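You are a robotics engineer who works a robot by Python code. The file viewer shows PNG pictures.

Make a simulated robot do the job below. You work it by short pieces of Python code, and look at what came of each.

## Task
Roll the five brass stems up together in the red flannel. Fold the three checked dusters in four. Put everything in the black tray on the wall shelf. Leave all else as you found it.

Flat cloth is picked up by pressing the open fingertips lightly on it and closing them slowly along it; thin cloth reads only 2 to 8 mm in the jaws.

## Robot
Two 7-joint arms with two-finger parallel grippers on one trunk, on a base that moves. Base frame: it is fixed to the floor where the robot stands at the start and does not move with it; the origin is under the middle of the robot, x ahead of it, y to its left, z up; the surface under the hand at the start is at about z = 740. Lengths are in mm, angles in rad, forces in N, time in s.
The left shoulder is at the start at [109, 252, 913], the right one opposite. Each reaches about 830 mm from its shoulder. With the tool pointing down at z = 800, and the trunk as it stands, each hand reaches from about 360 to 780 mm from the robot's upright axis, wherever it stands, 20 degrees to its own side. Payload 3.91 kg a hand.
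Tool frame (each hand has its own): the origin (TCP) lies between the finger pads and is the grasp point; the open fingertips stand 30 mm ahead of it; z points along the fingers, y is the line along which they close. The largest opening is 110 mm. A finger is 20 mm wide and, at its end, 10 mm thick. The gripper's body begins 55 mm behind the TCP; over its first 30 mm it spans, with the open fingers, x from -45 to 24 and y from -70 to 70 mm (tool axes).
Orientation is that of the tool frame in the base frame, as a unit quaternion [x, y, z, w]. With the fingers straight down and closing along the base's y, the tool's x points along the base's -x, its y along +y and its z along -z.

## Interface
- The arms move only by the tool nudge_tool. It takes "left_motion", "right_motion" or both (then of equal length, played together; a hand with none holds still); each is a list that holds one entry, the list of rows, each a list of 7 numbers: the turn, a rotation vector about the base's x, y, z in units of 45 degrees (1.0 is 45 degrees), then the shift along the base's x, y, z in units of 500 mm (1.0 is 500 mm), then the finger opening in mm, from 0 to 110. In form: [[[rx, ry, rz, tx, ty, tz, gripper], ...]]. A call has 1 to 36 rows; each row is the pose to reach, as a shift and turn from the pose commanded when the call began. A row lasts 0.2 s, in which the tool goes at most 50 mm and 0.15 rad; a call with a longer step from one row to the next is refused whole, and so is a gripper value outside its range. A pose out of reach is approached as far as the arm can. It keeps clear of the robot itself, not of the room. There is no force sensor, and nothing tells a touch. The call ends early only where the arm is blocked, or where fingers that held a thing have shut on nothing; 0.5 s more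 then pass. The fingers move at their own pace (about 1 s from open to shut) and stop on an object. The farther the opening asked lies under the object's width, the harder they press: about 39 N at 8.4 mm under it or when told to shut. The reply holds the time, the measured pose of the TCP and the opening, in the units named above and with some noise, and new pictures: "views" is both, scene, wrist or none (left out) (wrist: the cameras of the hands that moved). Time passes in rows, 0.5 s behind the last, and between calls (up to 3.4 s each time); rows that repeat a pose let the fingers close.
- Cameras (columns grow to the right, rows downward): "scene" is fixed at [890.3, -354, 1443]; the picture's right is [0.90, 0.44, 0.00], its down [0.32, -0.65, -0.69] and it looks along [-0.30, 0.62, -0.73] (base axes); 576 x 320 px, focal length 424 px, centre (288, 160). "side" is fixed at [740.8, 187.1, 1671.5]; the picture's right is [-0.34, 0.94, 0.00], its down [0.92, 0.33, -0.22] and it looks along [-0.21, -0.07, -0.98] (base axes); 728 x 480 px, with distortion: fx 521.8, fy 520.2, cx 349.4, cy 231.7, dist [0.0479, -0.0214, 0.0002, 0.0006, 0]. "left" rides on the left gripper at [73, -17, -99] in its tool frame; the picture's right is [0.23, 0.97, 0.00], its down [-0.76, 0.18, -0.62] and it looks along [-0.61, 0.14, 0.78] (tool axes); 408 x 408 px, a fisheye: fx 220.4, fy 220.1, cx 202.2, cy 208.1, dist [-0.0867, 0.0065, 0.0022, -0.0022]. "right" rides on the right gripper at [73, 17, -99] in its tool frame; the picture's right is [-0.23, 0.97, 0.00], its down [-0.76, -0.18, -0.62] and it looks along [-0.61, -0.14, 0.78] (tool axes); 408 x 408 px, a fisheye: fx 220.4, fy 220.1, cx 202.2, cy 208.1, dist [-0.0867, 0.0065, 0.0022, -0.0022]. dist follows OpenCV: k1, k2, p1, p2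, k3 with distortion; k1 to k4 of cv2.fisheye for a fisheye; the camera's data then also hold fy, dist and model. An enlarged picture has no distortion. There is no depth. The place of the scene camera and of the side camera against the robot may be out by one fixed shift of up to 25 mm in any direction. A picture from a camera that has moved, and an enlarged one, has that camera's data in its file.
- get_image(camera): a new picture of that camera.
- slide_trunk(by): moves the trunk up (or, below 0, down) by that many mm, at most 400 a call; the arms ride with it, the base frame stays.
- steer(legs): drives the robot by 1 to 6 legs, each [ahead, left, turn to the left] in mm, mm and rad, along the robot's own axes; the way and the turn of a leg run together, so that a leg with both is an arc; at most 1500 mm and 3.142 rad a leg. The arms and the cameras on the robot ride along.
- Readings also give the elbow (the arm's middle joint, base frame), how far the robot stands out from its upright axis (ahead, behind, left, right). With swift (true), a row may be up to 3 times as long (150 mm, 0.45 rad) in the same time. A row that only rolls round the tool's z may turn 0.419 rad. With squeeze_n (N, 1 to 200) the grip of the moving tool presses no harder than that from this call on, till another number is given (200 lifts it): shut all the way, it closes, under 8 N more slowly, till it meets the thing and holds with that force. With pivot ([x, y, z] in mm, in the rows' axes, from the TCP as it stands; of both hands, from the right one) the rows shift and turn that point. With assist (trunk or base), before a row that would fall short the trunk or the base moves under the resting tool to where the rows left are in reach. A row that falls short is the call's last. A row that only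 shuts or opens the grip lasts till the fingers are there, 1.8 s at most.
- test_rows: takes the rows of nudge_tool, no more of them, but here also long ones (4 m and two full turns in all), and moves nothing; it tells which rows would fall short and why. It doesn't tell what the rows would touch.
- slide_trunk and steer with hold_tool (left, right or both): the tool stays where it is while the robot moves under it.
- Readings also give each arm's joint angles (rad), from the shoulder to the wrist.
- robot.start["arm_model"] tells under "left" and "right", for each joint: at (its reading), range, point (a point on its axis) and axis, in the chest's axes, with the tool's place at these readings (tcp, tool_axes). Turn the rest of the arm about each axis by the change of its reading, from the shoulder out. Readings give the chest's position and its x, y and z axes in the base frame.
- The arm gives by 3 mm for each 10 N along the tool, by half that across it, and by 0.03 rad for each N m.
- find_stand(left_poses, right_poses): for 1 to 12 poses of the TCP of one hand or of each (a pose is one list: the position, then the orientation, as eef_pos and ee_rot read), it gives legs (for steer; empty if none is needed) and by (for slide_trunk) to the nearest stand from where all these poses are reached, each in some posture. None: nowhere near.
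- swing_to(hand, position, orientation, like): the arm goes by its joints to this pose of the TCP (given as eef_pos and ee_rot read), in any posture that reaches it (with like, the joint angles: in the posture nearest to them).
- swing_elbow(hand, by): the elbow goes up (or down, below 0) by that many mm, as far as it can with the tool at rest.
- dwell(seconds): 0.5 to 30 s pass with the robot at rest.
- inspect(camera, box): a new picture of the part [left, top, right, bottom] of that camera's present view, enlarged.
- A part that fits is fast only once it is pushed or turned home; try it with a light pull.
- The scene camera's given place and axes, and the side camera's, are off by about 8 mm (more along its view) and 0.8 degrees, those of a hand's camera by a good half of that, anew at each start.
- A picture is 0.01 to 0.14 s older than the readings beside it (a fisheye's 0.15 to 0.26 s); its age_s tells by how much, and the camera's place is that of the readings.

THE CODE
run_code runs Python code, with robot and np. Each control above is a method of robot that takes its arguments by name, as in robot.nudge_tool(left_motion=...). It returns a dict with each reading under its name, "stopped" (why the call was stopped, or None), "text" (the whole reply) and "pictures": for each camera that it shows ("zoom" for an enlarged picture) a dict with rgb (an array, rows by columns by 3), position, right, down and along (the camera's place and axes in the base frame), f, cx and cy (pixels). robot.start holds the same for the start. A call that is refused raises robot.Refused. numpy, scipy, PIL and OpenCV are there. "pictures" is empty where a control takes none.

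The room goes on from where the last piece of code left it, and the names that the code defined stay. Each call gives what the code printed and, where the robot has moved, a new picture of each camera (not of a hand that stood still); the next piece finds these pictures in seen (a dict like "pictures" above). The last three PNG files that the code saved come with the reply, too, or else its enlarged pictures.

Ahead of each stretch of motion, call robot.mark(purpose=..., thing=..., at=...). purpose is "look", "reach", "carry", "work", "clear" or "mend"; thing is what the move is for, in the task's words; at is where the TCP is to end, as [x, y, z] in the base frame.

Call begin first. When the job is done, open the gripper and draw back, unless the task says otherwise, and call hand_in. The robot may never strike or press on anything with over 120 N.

Request:
begin()

```text
The code runs in /workdir/runs/start0.
time_s: 0.0
left_eef_pos: [486.5, 332.7, 996.5]
left_ee_rot: [0.004, 1.0, 0.0, 0.001]
left_grip_width: 110.1
left_joint angles: [2.946, 0.969, -1.63, 1.676, -1.117, 2.009, -2.351]
left_elbow: [277.0, 509.0, 1044.1]
right_eef_pos: [563.0, -76.8, 900.1]
right_ee_rot: [-0.003, 1.0, 0.003, 0.001]
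right_grip_width: 110.1
right_joint angles: [2.646, 0.353, -1.567, 1.459, 1.904, -1.731, 1.126]
right_elbow: [408.9, -339.1, 1029.1]
trunk travel left (down, up): [-174.0, 340.0]
robot x, y, heading: [1.8, 1.2, -0.004]
stands out: [610.0, 320.0, 580.0, 400.0]
chest position: [93.3, -0.1, 925.9]
chest axes: [[0.7606, 0.0, -0.6493], [0.0, 1.0, 0.0], [0.6493, 0.0, 0.7606]]
at 0 s; pictures: scene, right, left, side
```

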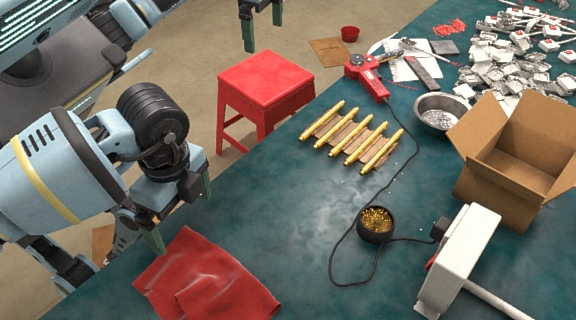

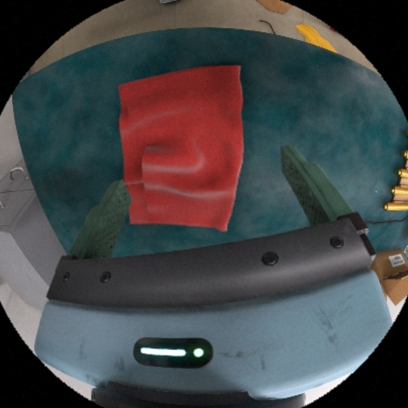

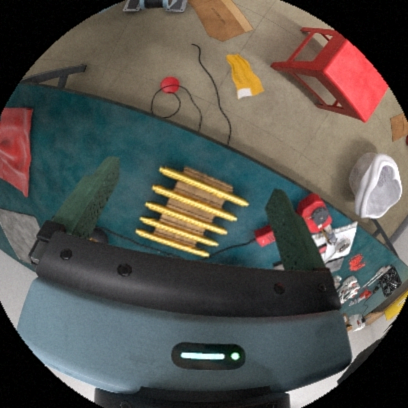

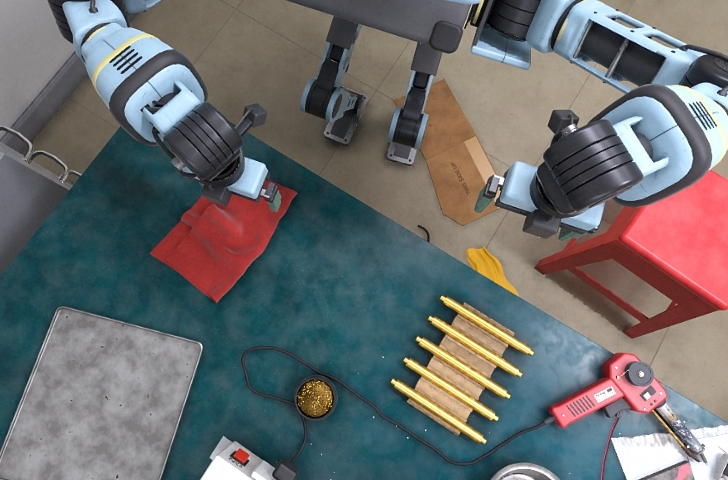

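```python
import numpy as np, cv2, json
from PIL import Image
s=robot.start
print(s.keys())
for k,v in s['pictures'].items():
    print(k,{a:(b if a!='rgb' else b.shape) for a,b in v.items()})
print(s['arm_model'])
print(s['text'])
for k in ['right','left','side']:
    Image.fromarray(s['pictures'][k]['rgb']).resize((1200,int(1200*s['pictures'][k]['rgb'].shape[0]/s['pictures'][k]['rgb'].shape[1])),Image.LANCZOS).save(f'{k}0.png')
```

```text
dict_keys(['stopped', 'text', 'time_s', 'left_eef_pos', 'left_ee_rot', 'left_grip_width', 'left_joint angles', 'left_elbow', 'right_eef_pos', 'right_ee_rot', 'right_grip_width', 'right_joint angles', 'right_elbow', 'trunk travel left (down, up)', 'robot x, y, heading', 'stands out', 'chest position', 'chest axes', 'pictures', 'arm_model'])
scene {'position': array([ 890.3, -354. , 1443. ]), 'right': array([0.8979, 0.4401, 0.    ]), 'down': array([ 0.3204, -0.6535, -0.6857]), 'along': array([-0.3018,  0.6157, -0.7278]), 'f': 423.9, 'cx': 288.0, 'cy': 160.0, 'age_s': 0.105, 'rgb': (320, 576, 3)}
right {'position': array([487.8, -62. , 999.3]), 'right': array([0.2208, 0.9753, 0.0048]), 'down': array([ 0.7623, -0.1756,  0.623 ]), 'along': array([ 0.6085, -0.1339, -0.7822]), 'f': 220.4, 'cx': 202.2, 'cy': 208.1, 'fy': 220.1, 'dist': array([-0.0867,  0.0065,  0.0022, -0.0022]), 'model': 'fisheye', 'age_s': 0.207, 'rgb': (408, 408, 3)}
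left {'position': array([ 412.7,  316.3, 1095.5]), 'right': array([-0.2185,  0.9759, -0.0017]), 'down': array([0.763 , 0.1719, 0.6231]), 'along': array([ 0.6083,  0.1348, -0.7822]), 'f': 220.4, 'cx': 202.2, 'cy': 208.1, 'fy': 220.1, 'dist': array([-0.0867,  0.0065,  0.0022, -0.0022]), 'model': 'fisheye', 'age_s': 0.198, 'rgb': (408, 408, 3)}
side {'position': array([ 740.8,  187.1, 1671.5]), 'right': array([-0.335 ,  0.9422,  0.    ]), 'down': array([ 0.9196,  0.3269, -0.2177]), 'along': array([-0.2051, -0.0729, -0.976 ]), 'f': 521.8, 'cx': 349.4, 'cy': 231.7, 'fy': 520.2, 'dist': array([ 0.0479, -0.0214,  0.0002,  0.0006,  0.    ]), 'model': 'radial', 'age_s': 0.09, 'rgb': (480, 728, 3)}
{'left': {'at': [2.94664, 0.96831, -1.62944, 1.67552, -1.11649, 2.00835, -2.35131], 'range': [[-1.15192, 2.96706], [-0.40143, 2.56563], [-2.56563, 2.56563], [0.03491, 2.51327], [-2.86234, 2.86234], [-2.00713, 2.00713], [-3.00197, 3.00197]], 'point': [[20.0, 182.0, 0.0], [20.0, 252.0, 0.0], [31.0, 334.3, 55.5], [63.0, 509.2, 208.9], [87.1, 468.3, 300.0], [129.7, 332.8, 453.2], [165.5, 332.8, 411.4]], 'axis': [[0.0, -1.0, 0.0], [-0.9811, 0.0, 0.1937], [-0.1098, -0.824, -0.5559], [0.97, 0.0332, -0.2408], [-0.2042, 0.6487, -0.7332], [0.5442, 0.6978, 0.4658], [-0.6506, 0.0004, 0.7594]], 'slides': [False, False, False, False, False, False, False], 'tcp': [253.3, 332.7, 308.9], 'tool_axes': [[-0.7594, 0.0082, -0.6506], [0.0065, 1.0, 0.005], [0.6506, -0.0004, -0.7594]]}, 'right': {'at': [2.64627, 0.35325, -1.56696, 1.4584, 1.90363, -1.73084, 1.12644], 'range': [[-1.15192, 2.96706], [-0.40143, 2.56563], [-2.56563, 2.56563], [0.03491, 2.51327], [-2.86234, 2.86234], [-2.00713, 2.00713], [-3.00197, 3.00197]], 'point': [[20.0, -182.0, 0.0], [20.0, -252.0, 0.0], [64.5, -286.5, 82.4], [173.2, -339.0,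 283.9], [206.6, -264.6, 346.5], [250.5, -77.9, 429.4], [286.3, -77.6, 387.7]], 'axis': [[0.0, -1.0, 0.0], [0.8798, 0.0, -0.4753], [0.4459, -0.3459, 0.8255], [-0.8805, -0.0037, 0.4741], [0.2099, 0.8936, 0.3968], [0.6894, -0.4231, 0.588], [0.651, 0.0059, -0.759]], 'slides': [False, False, False, False, False, False, False], 'tcp': [374.2, -76.8, 285.2], 'tool_axes': [[-0.759, -0.0075, -0.651], [-0.0095, 1.0, -0.0004], [0.651, 0.0059, -0.759]]}}
time_s: 0.0
left_eef_pos: [486.5, 332.7, 996.5]
left_ee_rot: [0.004, 1.0, 0.0, 0.001]
left_grip_width: 110.1
left_joint angles: [2.946, 0.969, -1.63, 1.676, -1.117, 2.009, -2.351]
left_elbow: [277.0, 509.0, 1044.1]
right_eef_pos: [563.0, -76.8, 900.1]
right_ee_rot: [-0.003, 1.0, 0.003, 0.001]
right_grip_width: 110.1
right_joint angles: [2.646, 0.353, -1.567, 1.459, 1.904, -1.731, 1.126]
right_elbow: [408.9, -339.1, 1029.1]
trunk travel left (down, up): [-174.0, 340.0]
robot x, y, heading: [1.8, 1.2, -0.004]
stands out: [610.0, 320.0, 580.0, 400.0]
chest position: [93.3, -0.1, 925.9]
chest axes: [[0.7606, 0.0, -0.6493], [0.0, 1.0, 0.0], [0.6493, 0.0, 0.7606]]
at 0 s; pictures: right0.png, left0.png, side0.png
```

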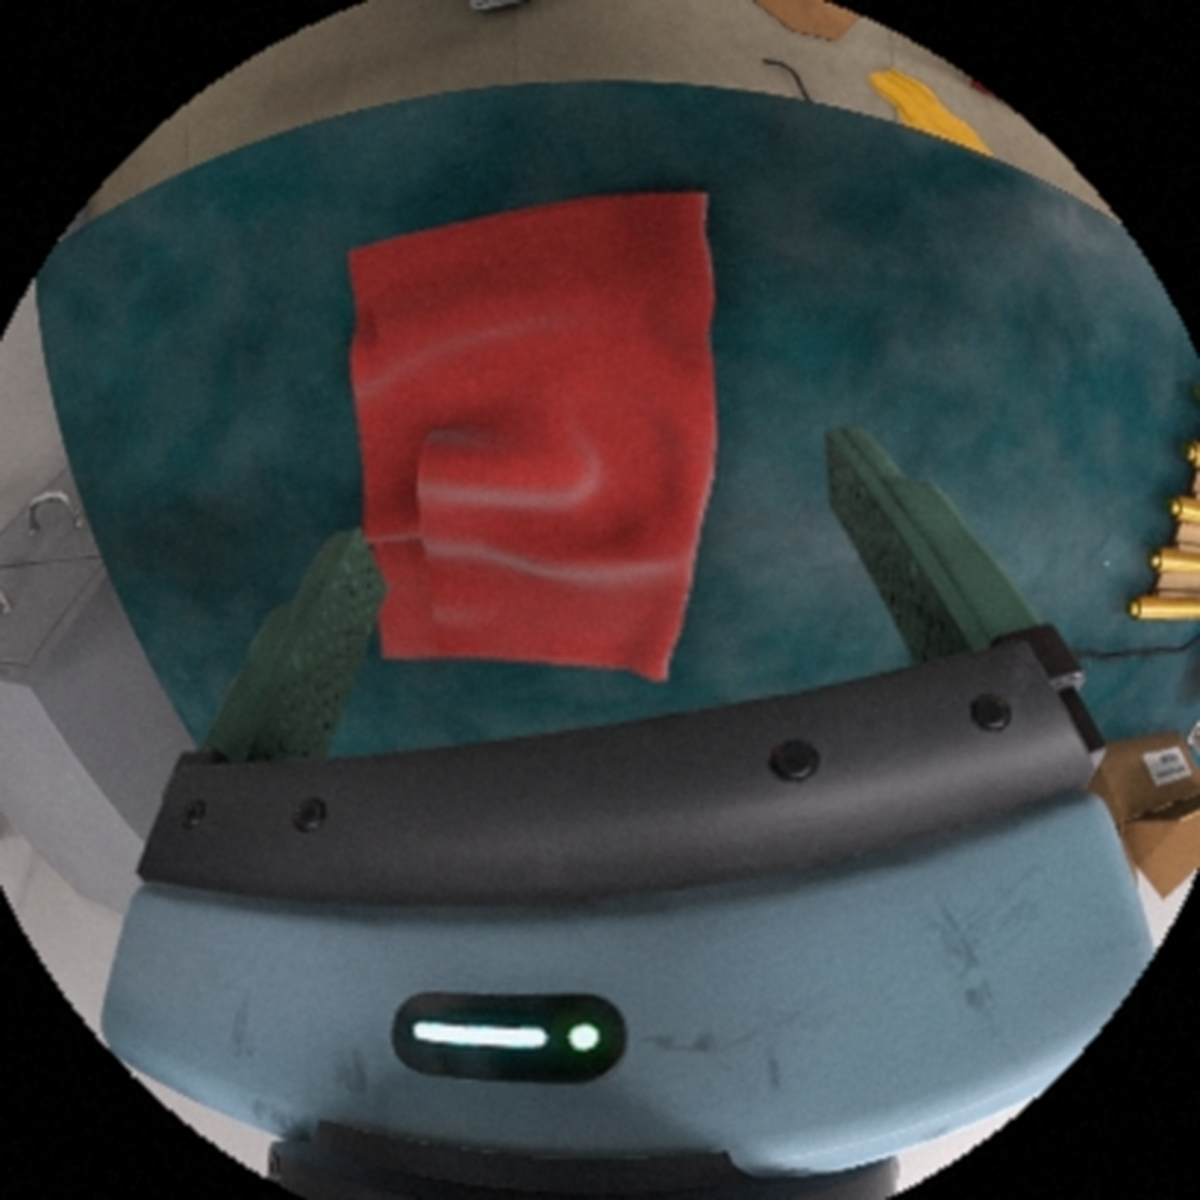

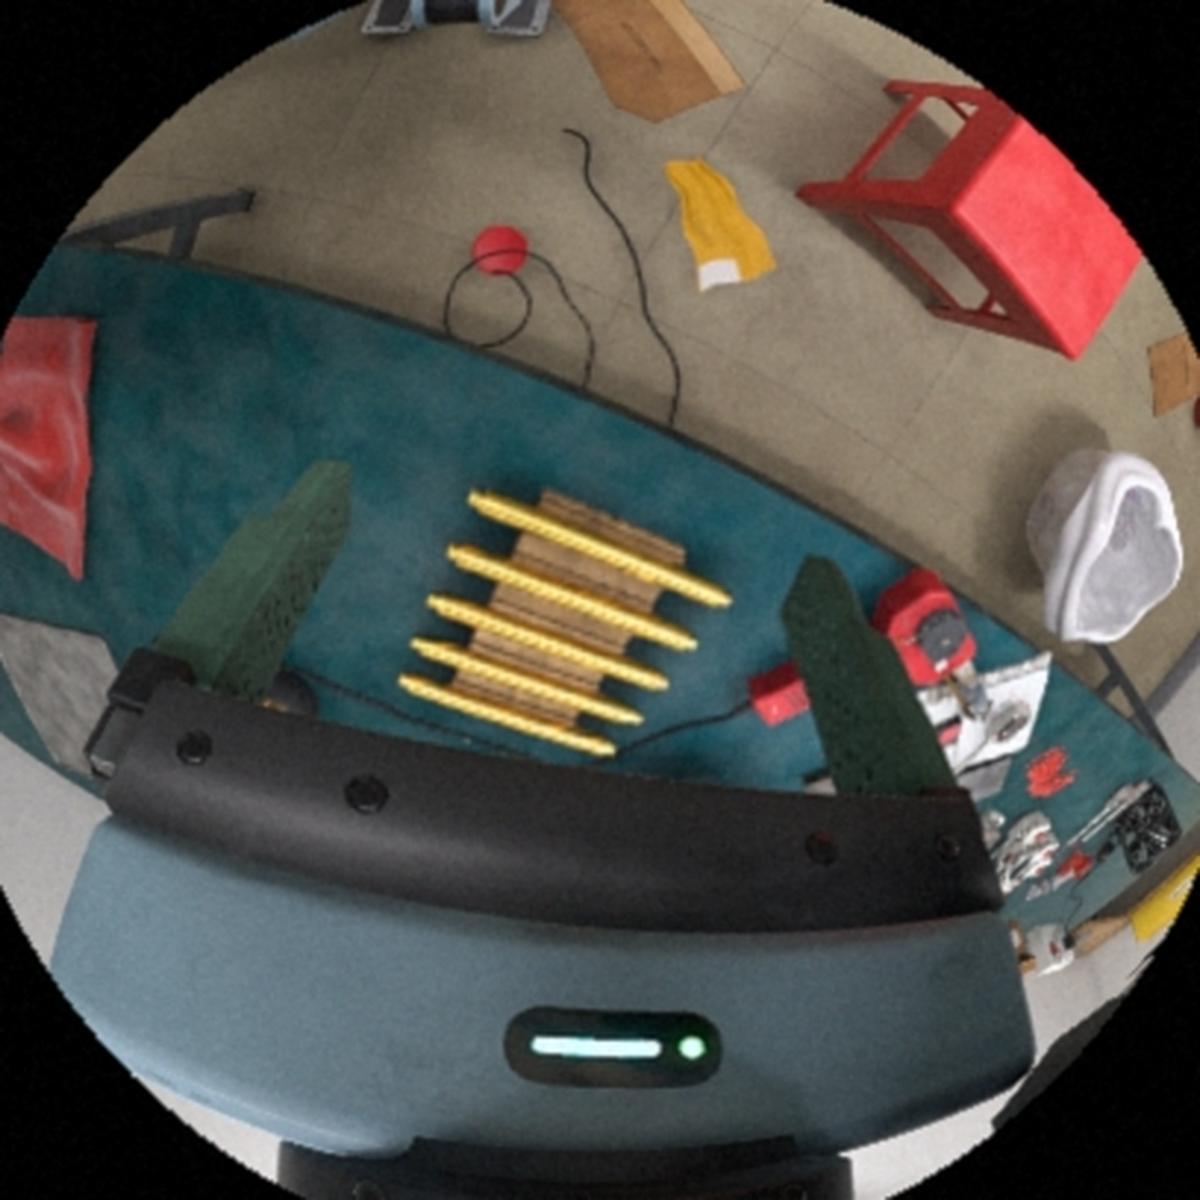

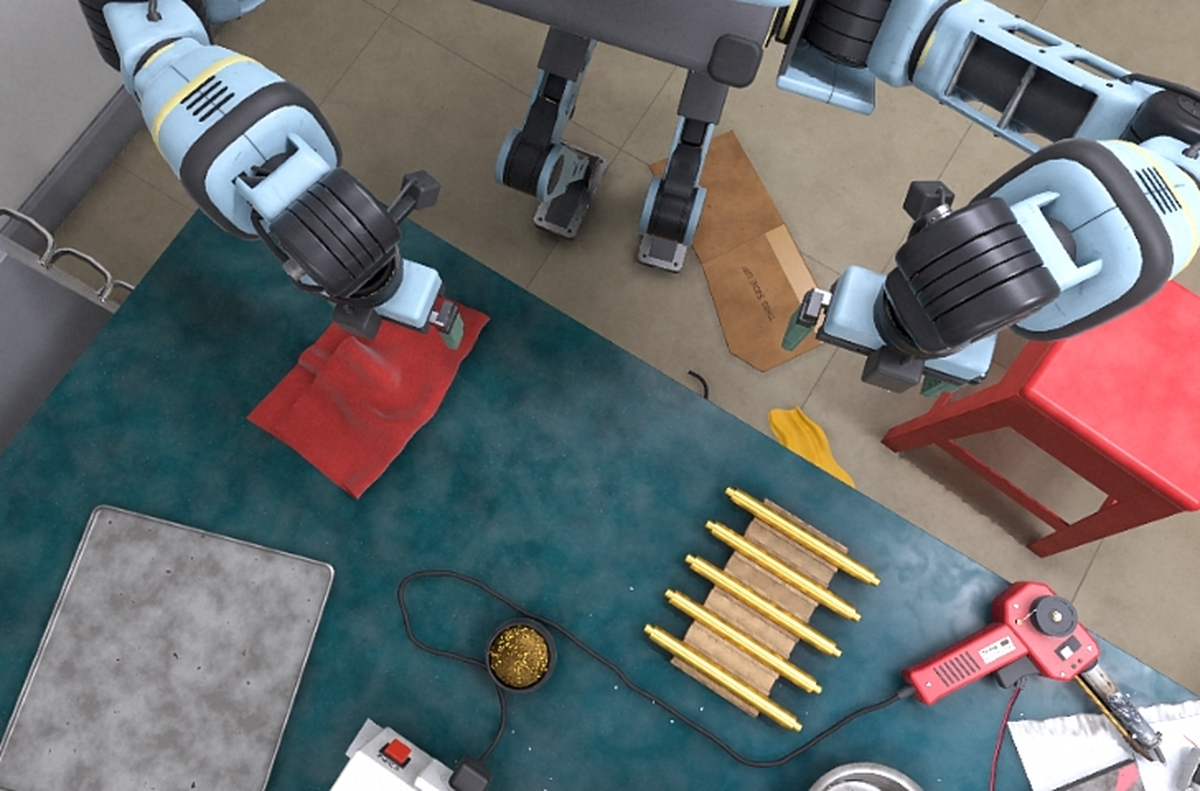

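```python
def save(p,name,sc=1):
    im=Image.fromarray(p['rgb'] if isinstance(p,dict) else p)
    if sc!=1: im=im.resize((int(im.width*sc),int(im.height*sc)),Image.LANCZOS)
    im.save(name)
def zoom(cam,box,name):
    r=robot.inspect(camera=cam,box=box)
    p=r['pictures']['zoom']; save(p,name); return p
z=zoom('side',[0,0,200,300],'a.png'); print({a:(b if a!='rgb' else b.shape) for a,b in z.items()})
z=zoom('right',[0,120,110,330],'b.png'); print({a:(b if a!='rgb' else b.shape) for a,b in z.items()})
z=zoom('left',[290,200,408,380],'c.png')
```

```text
{'position': array([ 740.8,  187.1, 1671.5]), 'right': array([-0.335 ,  0.9422,  0.    ]), 'down': array([ 0.9196,  0.3269, -0.2177]), 'along': array([-0.2051, -0.0729, -0.976 ]), 'f': 838.3, 'cx': 603.4, 'cy': 369.2, 'age_s': 0.09, 'rgb': (479, 728, 3)}
{'position': array([487.8, -62. , 999.3]), 'right': array([0.2208, 0.9753, 0.0048]), 'down': array([ 0.7623, -0.1756,  0.623 ]), 'along': array([ 0.6085, -0.1339, -0.7822]), 'f': 138.3, 'cx': 296.5, 'cy': 111.2, 'age_s': 0.207, 'rgb': (408, 408, 3)}
at 0 s; pictures: a.png, b.png, c.png
```

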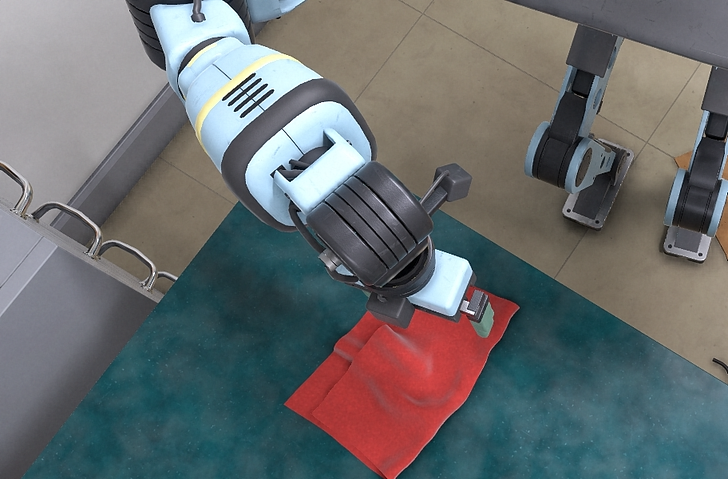

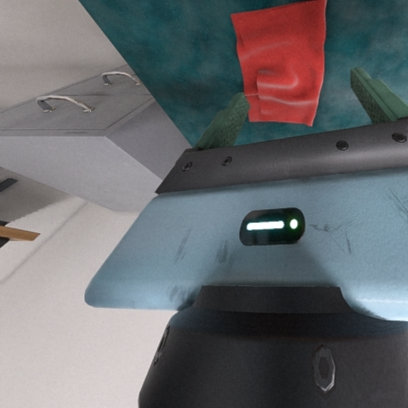

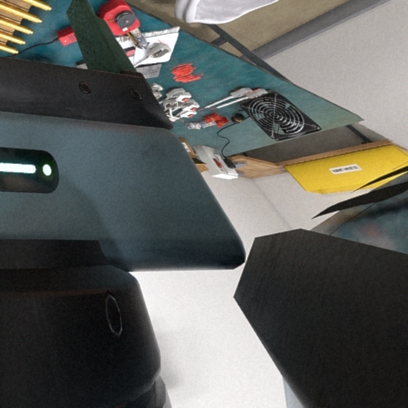

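```python
z=zoom('right',[0,240,70,340],'a.png'); 
z=zoom('left',[330,290,400,370],'b.png')
z=zoom('scene',[0,0,576,320],'c.png')
```

```text
at 0 s; pictures: a.png, b.png, c.png
```

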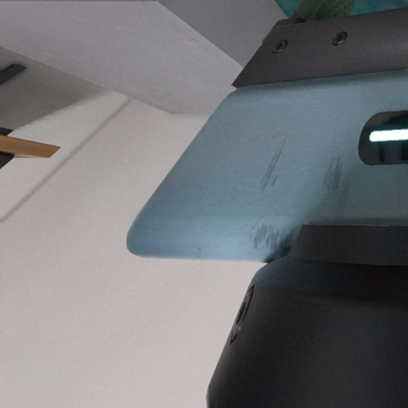

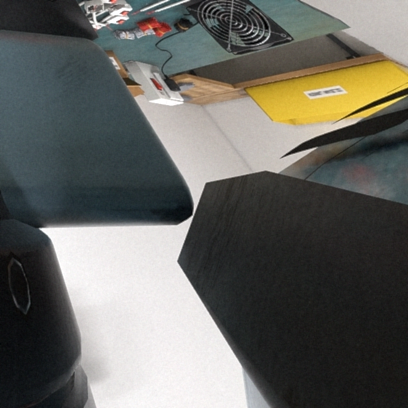

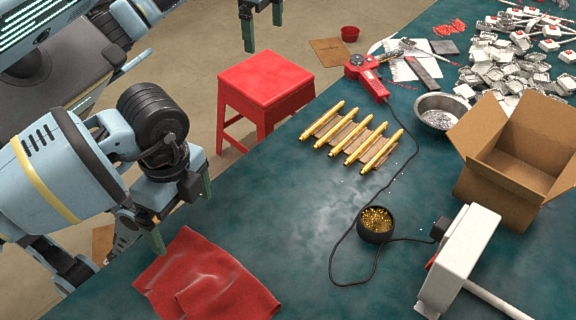

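```python
from scipy.spatial.transform import Rotation as Rot
def camR(p):
    R=np.array([p['right'],p['down'],p['along']],float)
    u,_,vt=np.linalg.svd(R); return u@vt
def proj(p,P):
    P=np.asarray(P,float); sh=P.shape[:-1]; P=P.reshape(-1,3)
    c=(P-np.array(p['position']))@camR(p).T
    fx=p['f']; fy=p.get('fy',fx); m=p.get('model')
    if m=='fisheye':
        r=np.hypot(c[:,0],c[:,1]); th=np.arctan2(r,c[:,2]); k=p['dist']
        td=th*(1+k[0]*th**2+k[1]*th**4+k[2]*th**6+k[3]*th**8)
        x=c[:,0]/np.maximum(r,1e-9)*td; y=c[:,1]/np.maximum(r,1e-9)*td
        x[th>1.45]=1e3
    else:
        x=c[:,0]/c[:,2]; y=c[:,1]/c[:,2]
        if m=='radial':
            k1,k2,p1,p2,k3=p['dist']; r2=x*x+y*y; g=1+k1*r2+k2*r2**2+k3*r2**3
            x,y=x*g+2*p1*x*y+p2*(r2+2*x*x), y*g+p1*(r2+2*y*y)+2*p2*x*y
            x[r2>1.3]=1e3
        x[c[:,2]<=0]=1e3
    return np.stack([fx*x+p['cx'],fy*y+p['cy']],-1).reshape(sh+(2,))
def ray(p,uv):
    fx=p['f']; fy=p.get('fy',fx); m=p.get('model')
    x=(uv[0]-p['cx'])/fx; y=(uv[1]-p['cy'])/fy
    if m=='fisheye':
        td=np.hypot(x,y); k=p['dist']; ths=np.linspace(0,1.5,3000)
        tds=ths*(1+k[0]*ths**2+k[1]*ths**4+k[2]*ths**6+k[3]*ths**8)
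        th=np.interp(td,tds,ths); d=np.array([x/max(td,1e-9)*np.sin(th),y/max(td,1e-9)*np.sin(th),np.cos(th)])
    elif m=='radial':
        K=np.array([[fx,0,p['cx']],[0,fy,p['cy']],[0,0,1]])
        q=cv2.undistortPoints(np.array([[uv]],float),K,np.array(p['dist']))[0,0]; d=np.array([q[0],q[1],1])
    else: d=np.array([x,y,1.])
    d=camR(p).T@d; return d/np.linalg.norm(d)
def onz(p,uv,z=740):
    d=ray(p,uv); o=np.array(p['position']); return o+d*(z-o[2])/d[2]
def tri(obs):
    A=np.zeros((3,3)); b=np.zeros(3)
    for p,uv in obs:
        d=ray(p,uv); M=np.eye(3)-np.outer(d,d); A+=M; b+=M@np.array(p['position'])
    X=np.linalg.solve(A,b)
    return X,[round(float(np.linalg.norm(np.cross(X-np.array(p['position']),ray(p,uv)))),1) for p,uv in obs]
def ortho(p,x0,x1,y0,y1,z=740,sc=1.0,grid=50,name=None):
    # picture up = +x, picture left = +y
    xs=np.arange(x1,x0,-1/sc); ys=np.arange(y1,y0,-1/sc)
    X,Y=np.meshgrid(xs,ys,indexing='ij')
    uv=proj(p,np.stack([X,Y,np.full_like(X,z)],-1)).astype(np.float32)
    im=cv2.remap(p['rgb'],uv[...,0],uv[...,1],cv2.INTER_CUBIC)
    if grid:
        ov=im.copy()
        for x in range(int(np.ceil(x0/grid)*grid),int(x1)+1,grid):
            r=int(round((x1-x)*sc)); cv2.line(ov,(0,r),(im.shape[1],r),(255,255,255),1)
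        for y in range(int(np.ceil(y0/grid)*grid),int(y1)+1,grid):
            c=int(round((y1-y)*sc)); cv2.line(ov,(c,0),(c,im.shape[0]),(255,255,255),1)
        im=cv2.addWeighted(im,.75,ov,.25,0)
        for x in range(int(np.ceil(x0/grid)*grid),int(x1)+1,grid):
            cv2.putText(im,str(x),(2,int((x1-x)*sc)-2),0,.4,(255,255,0),1)
        for y in range(int(np.ceil(y0/grid)*grid),int(y1)+1,grid):
            cv2.putText(im,str(y),(int((y1-y)*sc)+2,12),0,.4,(0,255,255),1)
    if name: save(im,name)
    return im
P0=robot.start['pictures']
ortho(P0['side'],250,1100,-550,800,sc=1,name='a.png')
ortho(P0['scene'],250,1100,-550,800,sc=1,name='b.png')
ortho(P0['right'],250,1100,-550,800,sc=1,name='c.png')
print(ray(z if False else P0['right'],(10,265)))
```

```text
[ 0.3396719  -0.89554448 -0.28744231]
at 0 s; pictures: a.png, b.png, c.png
```

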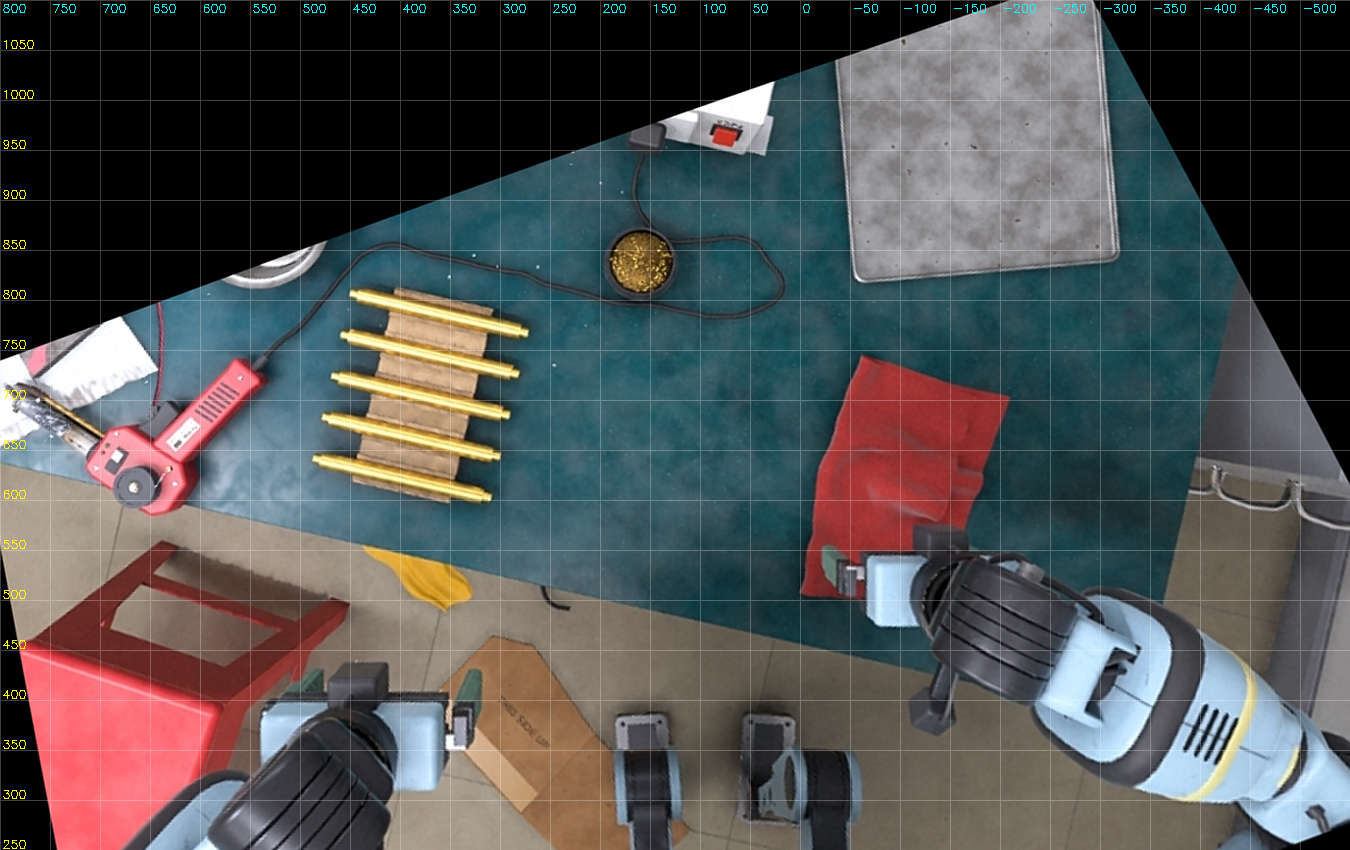

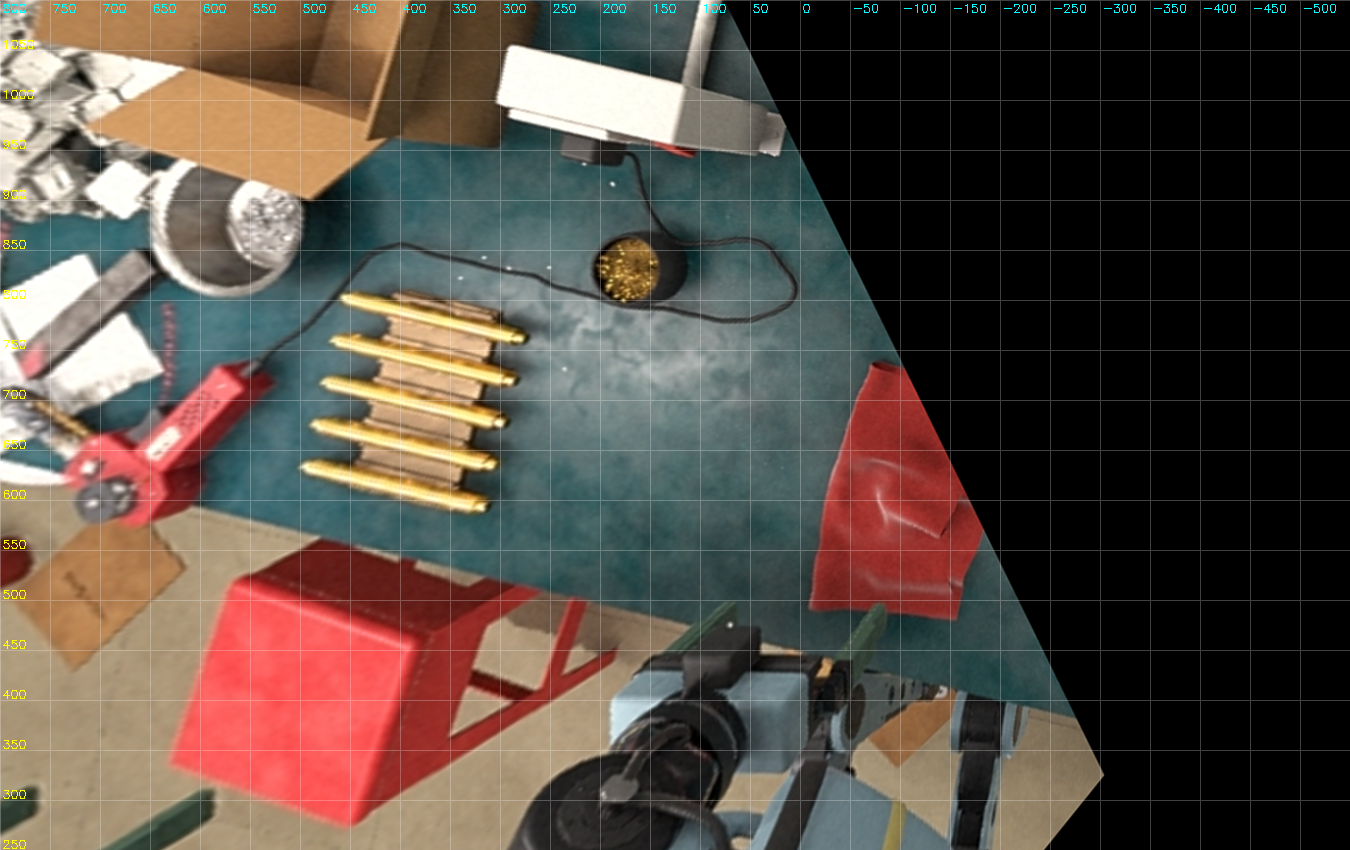

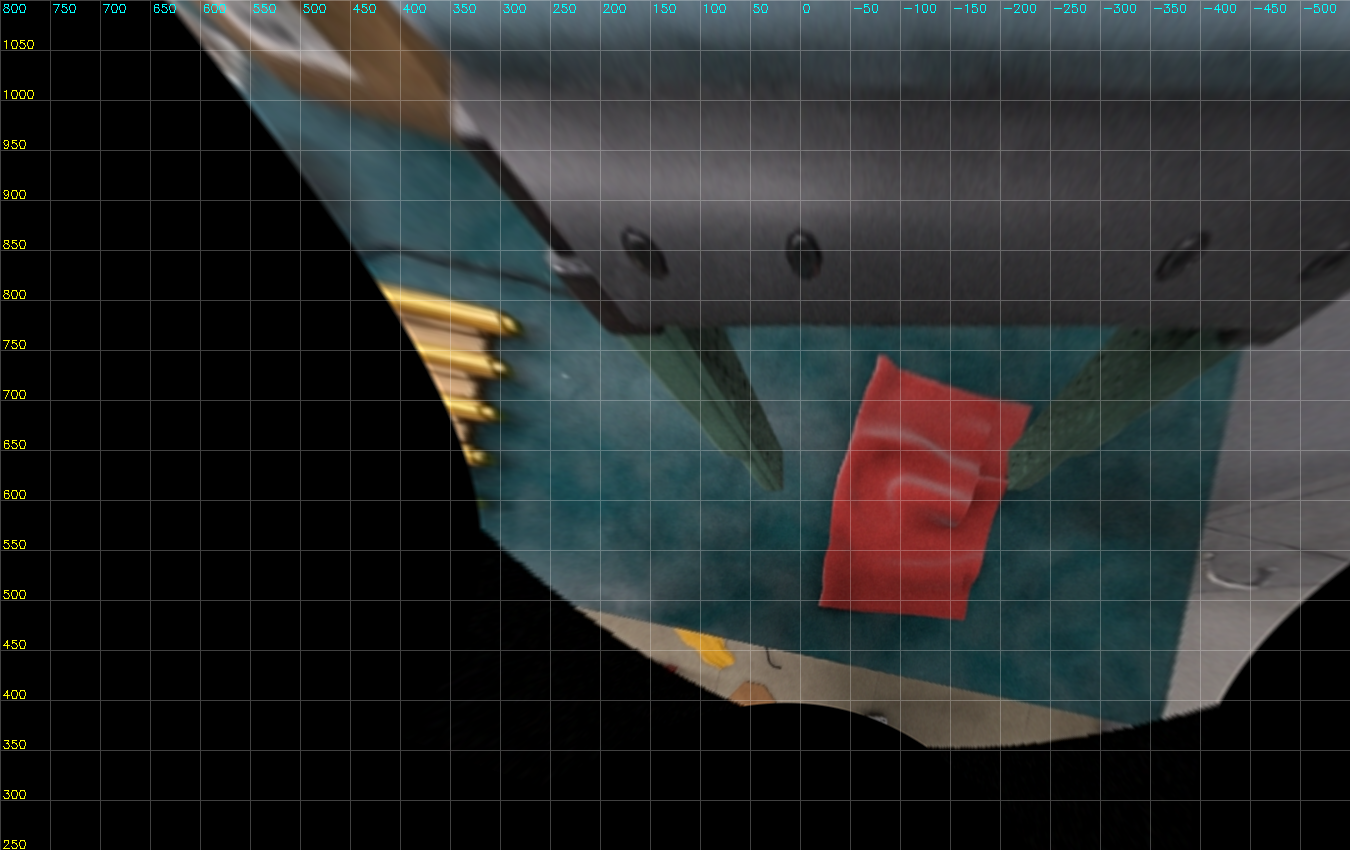

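```python
z1=zoom('side',[140,170,310,310],'a.png'); 
z2=zoom('right',[100,50,260,245],'b.png')
z3=zoom('scene',[120,215,300,320],'c.png')
save(z2,'b.png',2);save(z1,'a.png',1.5);save(z3,'c.png',2)
```

```text
at 0 s; pictures: b.png, a.png, c.png
```

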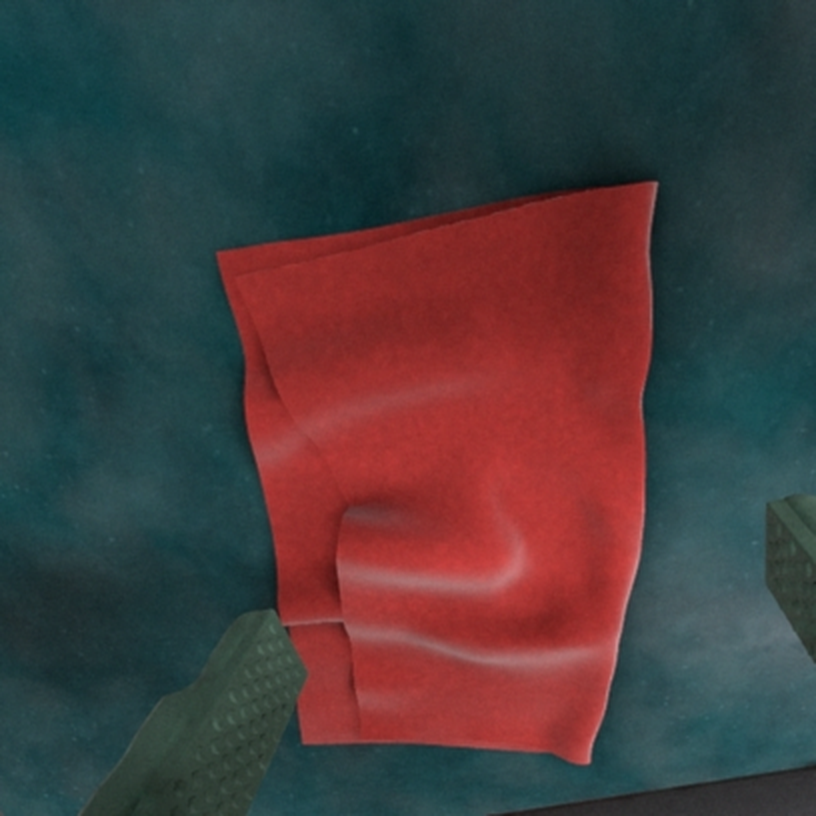

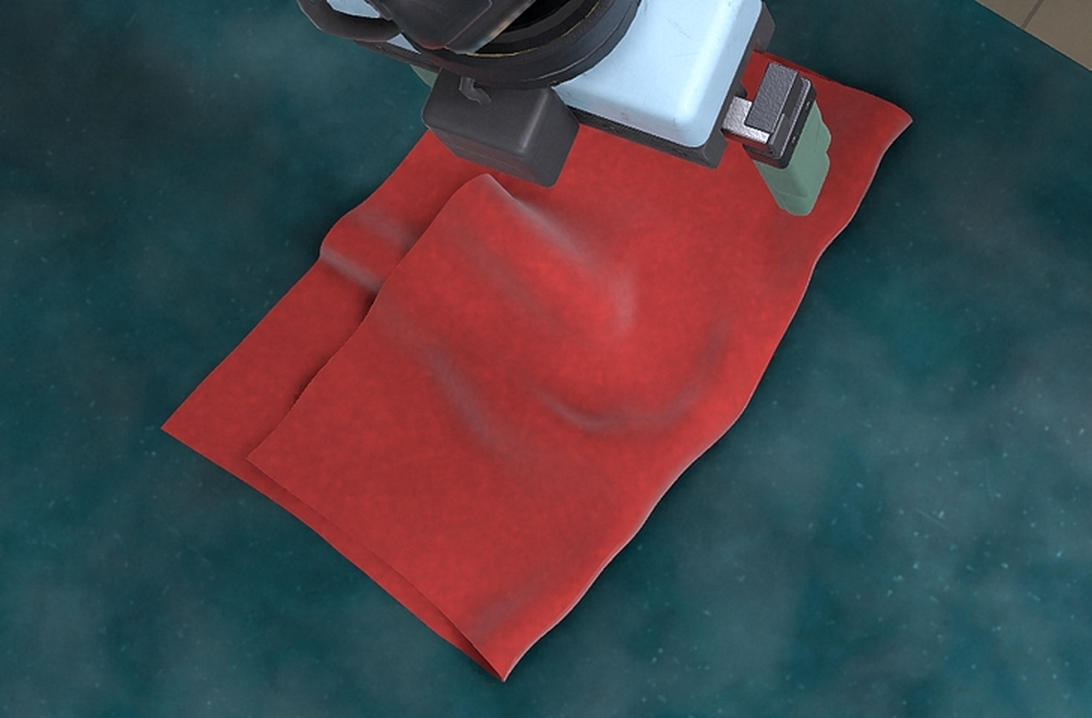

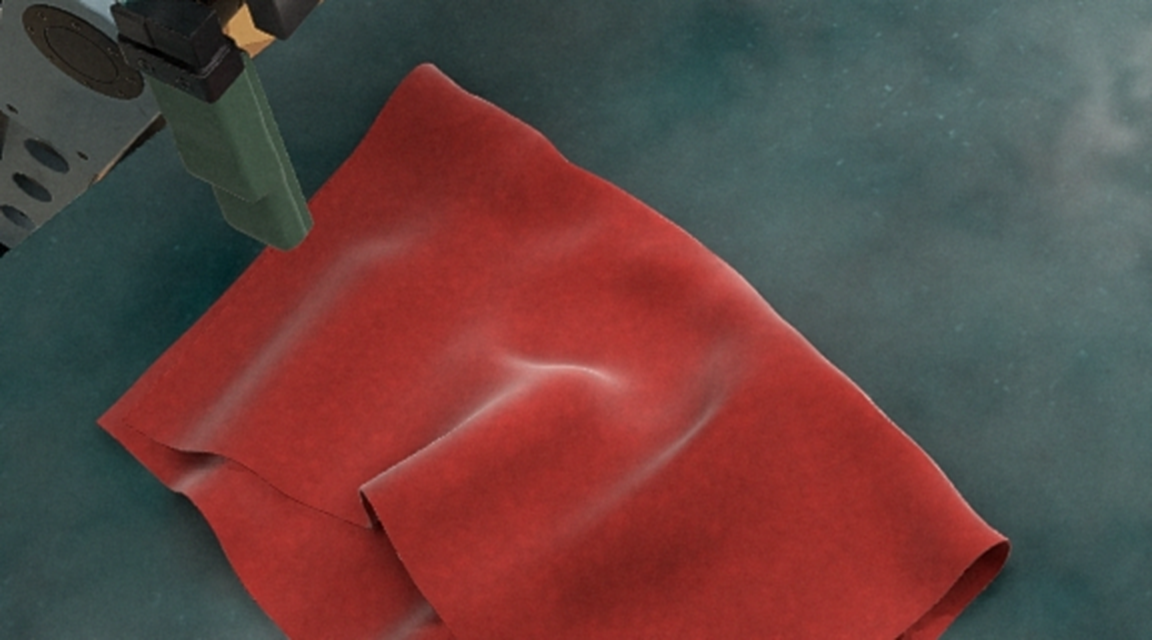

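```python
S=P0['side']
for n,uv,zz in [('base1',(22,141),0),('base2',(82,70),0),('tabcorner',(120,127),740),('tabR',(0,272),740),('tabF',(728,425),740),('stoolfoot',(535,267),0),('stoolfoot2',(627,337),0),('footL',(400,162),0),('footR',(337,142),0)]:
    print(n,onz(S,uv,zz).round())
ortho(P0['side'],-400,900,-1200,1000,z=0,sc=.6,grid=100,name='a.png')
ortho(P0['left'],-400,1400,-1000,2200,z=0,sc=.4,grid=100,name='b.png')
ortho(P0['left'],0,1800,-600,2400,z=740,sc=.4,grid=100,name='c.png')
```

```text
base1 [  463. -1080.     0.]
base2 [  157. -1008.     0.]
tabcorner [ 498. -361.  740.]
tabR [ 821. -441.  740.]
tabF [645. 817. 740.]
stoolfoot [300. 663.   0.]
stoolfoot2 [417. 985.   0.]
footL [104. 142.   0.]
footR [108. -83.   0.]
at 0 s; pictures: a.png, b.png, c.png
```

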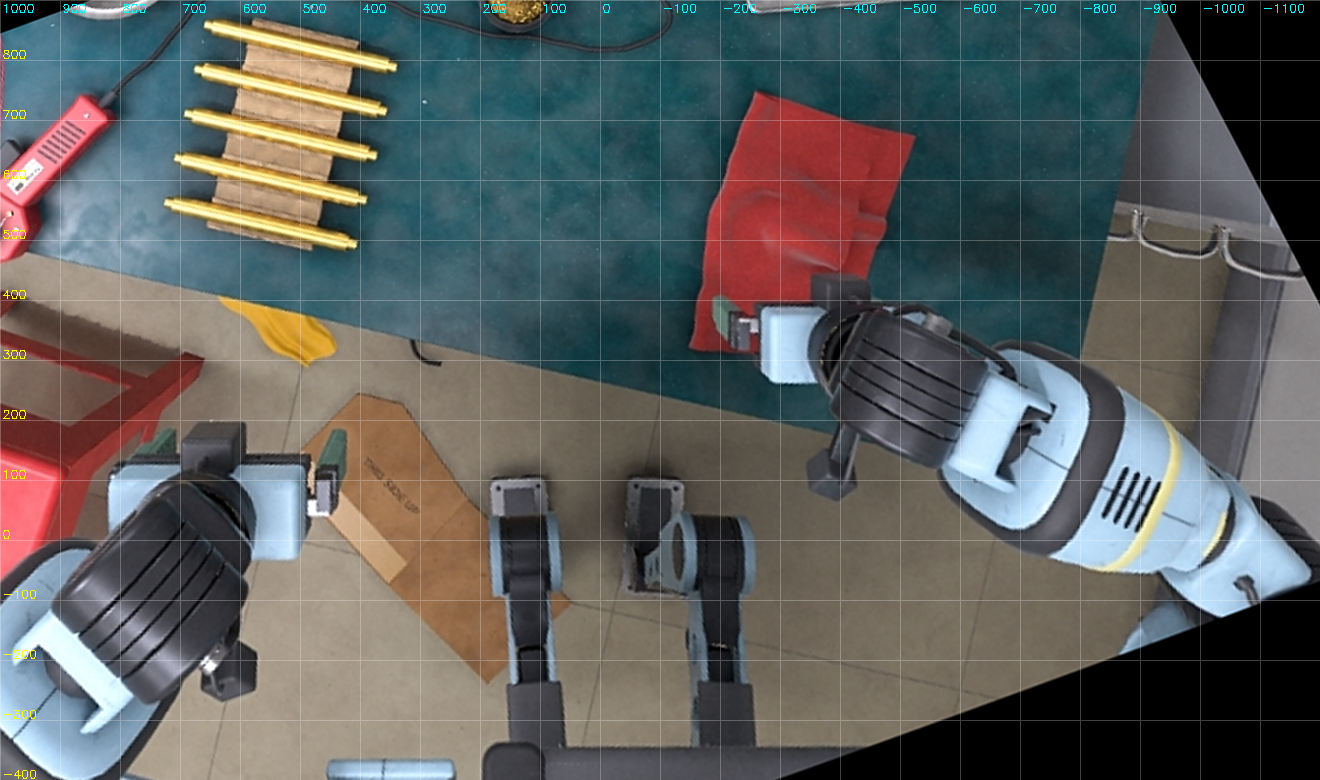

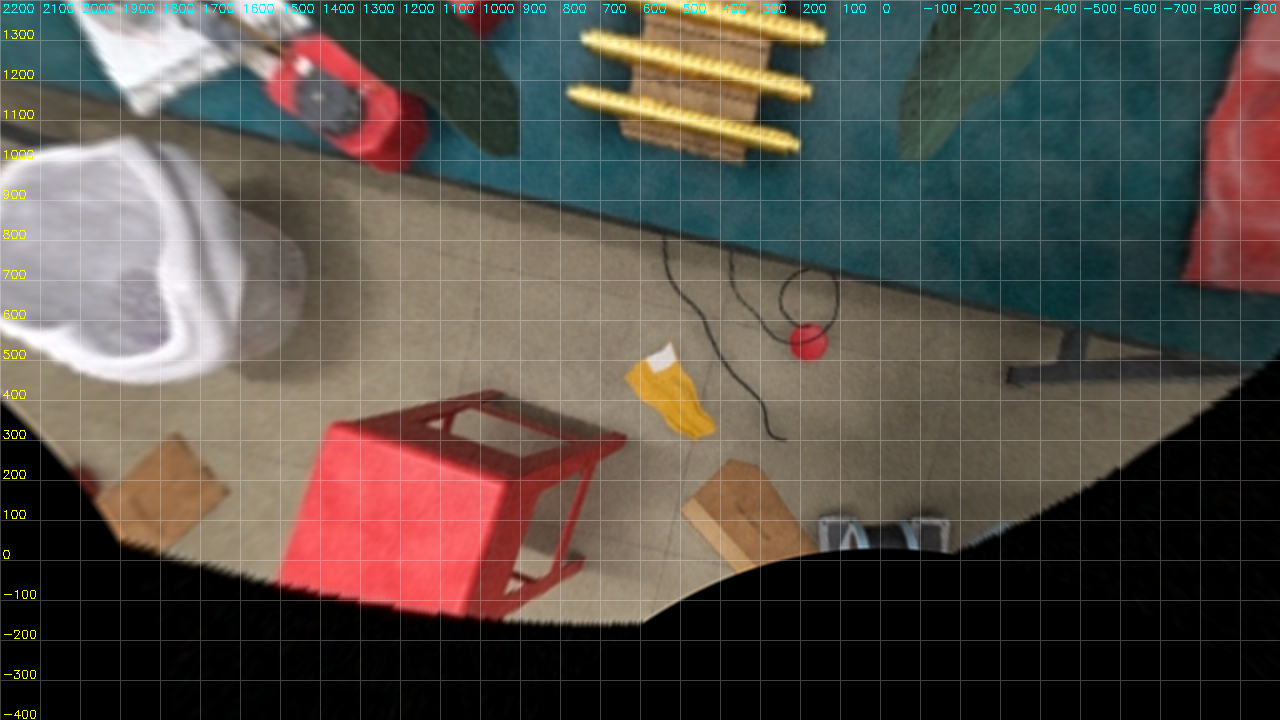

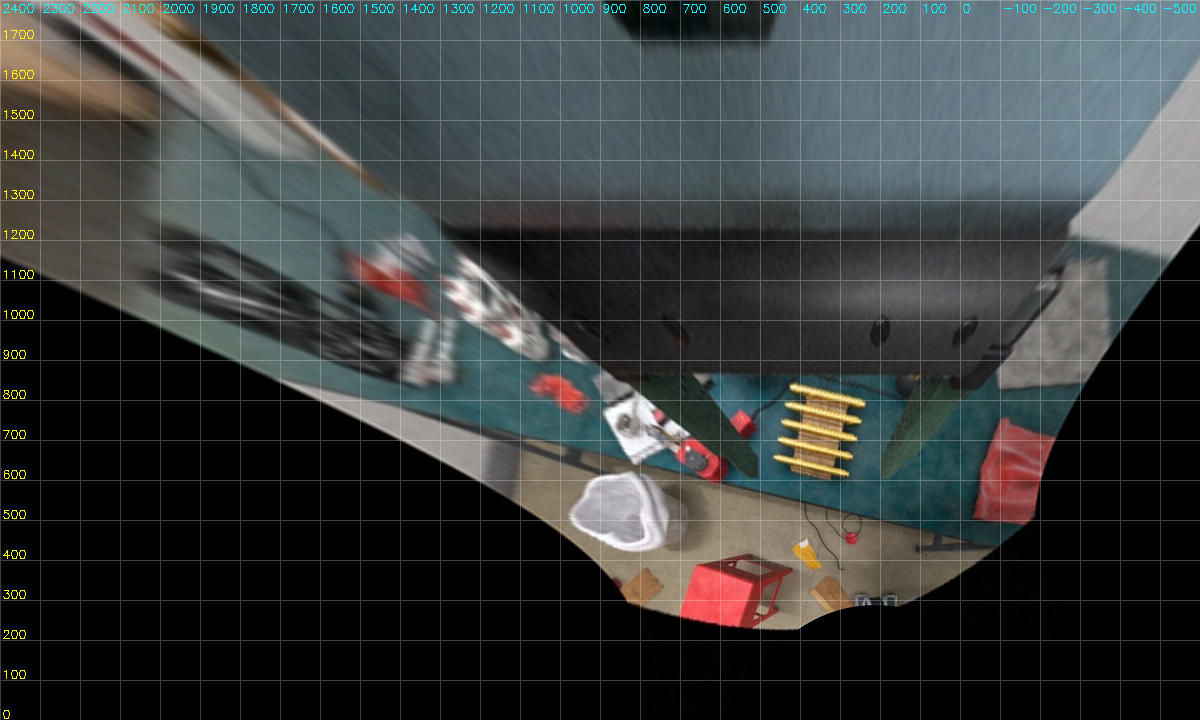

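```python
from scipy.spatial.transform import Slerp
ST={'r':robot.start}
CMD={}
def sync(r=None,hands=('left','right')):
    r=r or ST['r']
    for h in hands: CMD[h]=[np.array(r[h+'_eef_pos'],float),Rot.from_quat(r[h+'_ee_rot']),CMD[h][2] if h in CMD else 110.]
sync()
DOWN=Rot.from_quat([0,1,0,0])
def Rz(d): return Rot.from_euler('z',d,degrees=True)
def RA(ax,d): ax=np.array(ax,float); return Rot.from_rotvec(ax/np.linalg.norm(ax)*np.radians(d))
def dn(yaw): return Rz(yaw)*DOWN
def frame(z,x):
    z=np.array(z,float); z/=np.linalg.norm(z); x=np.array(x,float); x-=z*(x@z); x/=np.linalg.norm(x)
    return Rot.from_matrix(np.array([x,np.cross(z,x),z]).T)
def seg(a,b,n=None,v=40,w=.13,ease=False):
    p0,r0,g0=a; p1,r1,g1=b; p1=np.array(p1,float)
    rv=(r1*r0.inv()).as_rotvec()
    if n is None: n=max(1,int(np.ceil(max(np.linalg.norm(p1-p0)/v,np.linalg.norm(rv)/w))))
    out=[]
    for i in range(1,n+1):
        t=i/n
        out.append([p0+(p1-p0)*t,Rot.from_rotvec(rv*t)*r0,g0+(g1-g0)*t])
    return out
def path(h,*wps,start=None):
    # wp=(pos,rot,grip[,dict]); None keeps the last
    cur=start or CMD[h]; out=[]
    for wp in wps:
        o=wp[3] if len(wp)>3 else {}
        b=[cur[0] if wp[0] is None else np.array(wp[0],float),cur[1] if wp[1] is None else wp[1],cur[2] if wp[2] is None else wp[2]]
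        out+=seg(cur,b,**o); cur=b
    return out
def smooth(h,pl,it=1):
    # round the corners a little, ends kept
    P=np.array([CMD[h][0]]+[q[0] for q in pl])
    for _ in range(it): P[1:-1]=.25*P[:-2]+.5*P[1:-1]+.25*P[2:]
    return [[P[i+1],q[1],q[2]] for i,q in enumerate(pl)]
def torows(h,pl,c=None):
    p0,r0,_=c or CMD[h]
    return [[list(map(float,list((r*r0.inv()).as_rotvec()/(np.pi/4))+list((p-p0)/500)+[np.clip(g,0,110)])) for p,r,g in pl]]
def show(r,hands=('left','right')):
    for h in hands:
        e=(Rot.from_quat(r[h+'_ee_rot'])*CMD[h][1].inv()).magnitude()
        print(h,np.round(r[h+'_eef_pos'],1),'err',np.round(np.array(r[h+'_eef_pos'])-CMD[h][0],1),round(e,3),'grip',r[h+'_grip_width'],'q',r[h+'_joint angles'])
    print('t',r['time_s'],'stopped',r['stopped'],'chest',r['chest position'])
def go(left=None,right=None,views='none',quiet=False,**kw):
    pls={h:list(p) for h,p in (('left',left),('right',right)) if p}
    n=max(len(p) for p in pls.values())
    for h in pls: pls[h]+=[pls[h][-1]]*(n-len(pls[h]))
    nch=int(np.ceil(n/36)); per=int(np.ceil(n/nch))
    for i in range(0,n,per):
        a={h+'_motion':torows(h,p[i:i+per]) for h,p in pls.items()}
        r=robot.nudge_tool(views=views if i+per>=n else 'none',**a,**kw); ST['r']=r
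        for h,p in pls.items(): CMD[h]=list(p[i:i+per][-1])
        if r['stopped']:
            print('STOPPED',r['text']); show(r,pls); sync(r,pls); return r
    if not quiet: show(r,pls)
    return r
def test(left=None,right=None):
    a={}
    for h,p in (('left',left),('right',right)):
        if p:
            if len(p)>36: p=[p[int(round(i))] for i in np.linspace(0,len(p)-1,36)]
            a[h+'_motion']=torows(h,p)
    r=robot.test_rows(**a); print(r['text']); return r
RL=frame([-.15,-1,-.15],[0,0,1])
pl=path('right',([430,-400,1150],RL,110))
print(len(pl)); r=test(right=pl); print(r.keys())
```

```text
15
right hand would fall short: row 5, 6, 7, 8, 9, 10, 11, 12, 13, 14, 15 (row 5: joint 1, 6 at its end (1 is at the shoulder); short by 30.0 mm and 0.14 rad; another posture of the arm reaches the last pose; with assist the robot looks for a place from which the rows are in reach)
dict_keys(['stopped', 'text', 'right hand would fall short', 'pictures'])
at 0 s; pictures: scene, side
```

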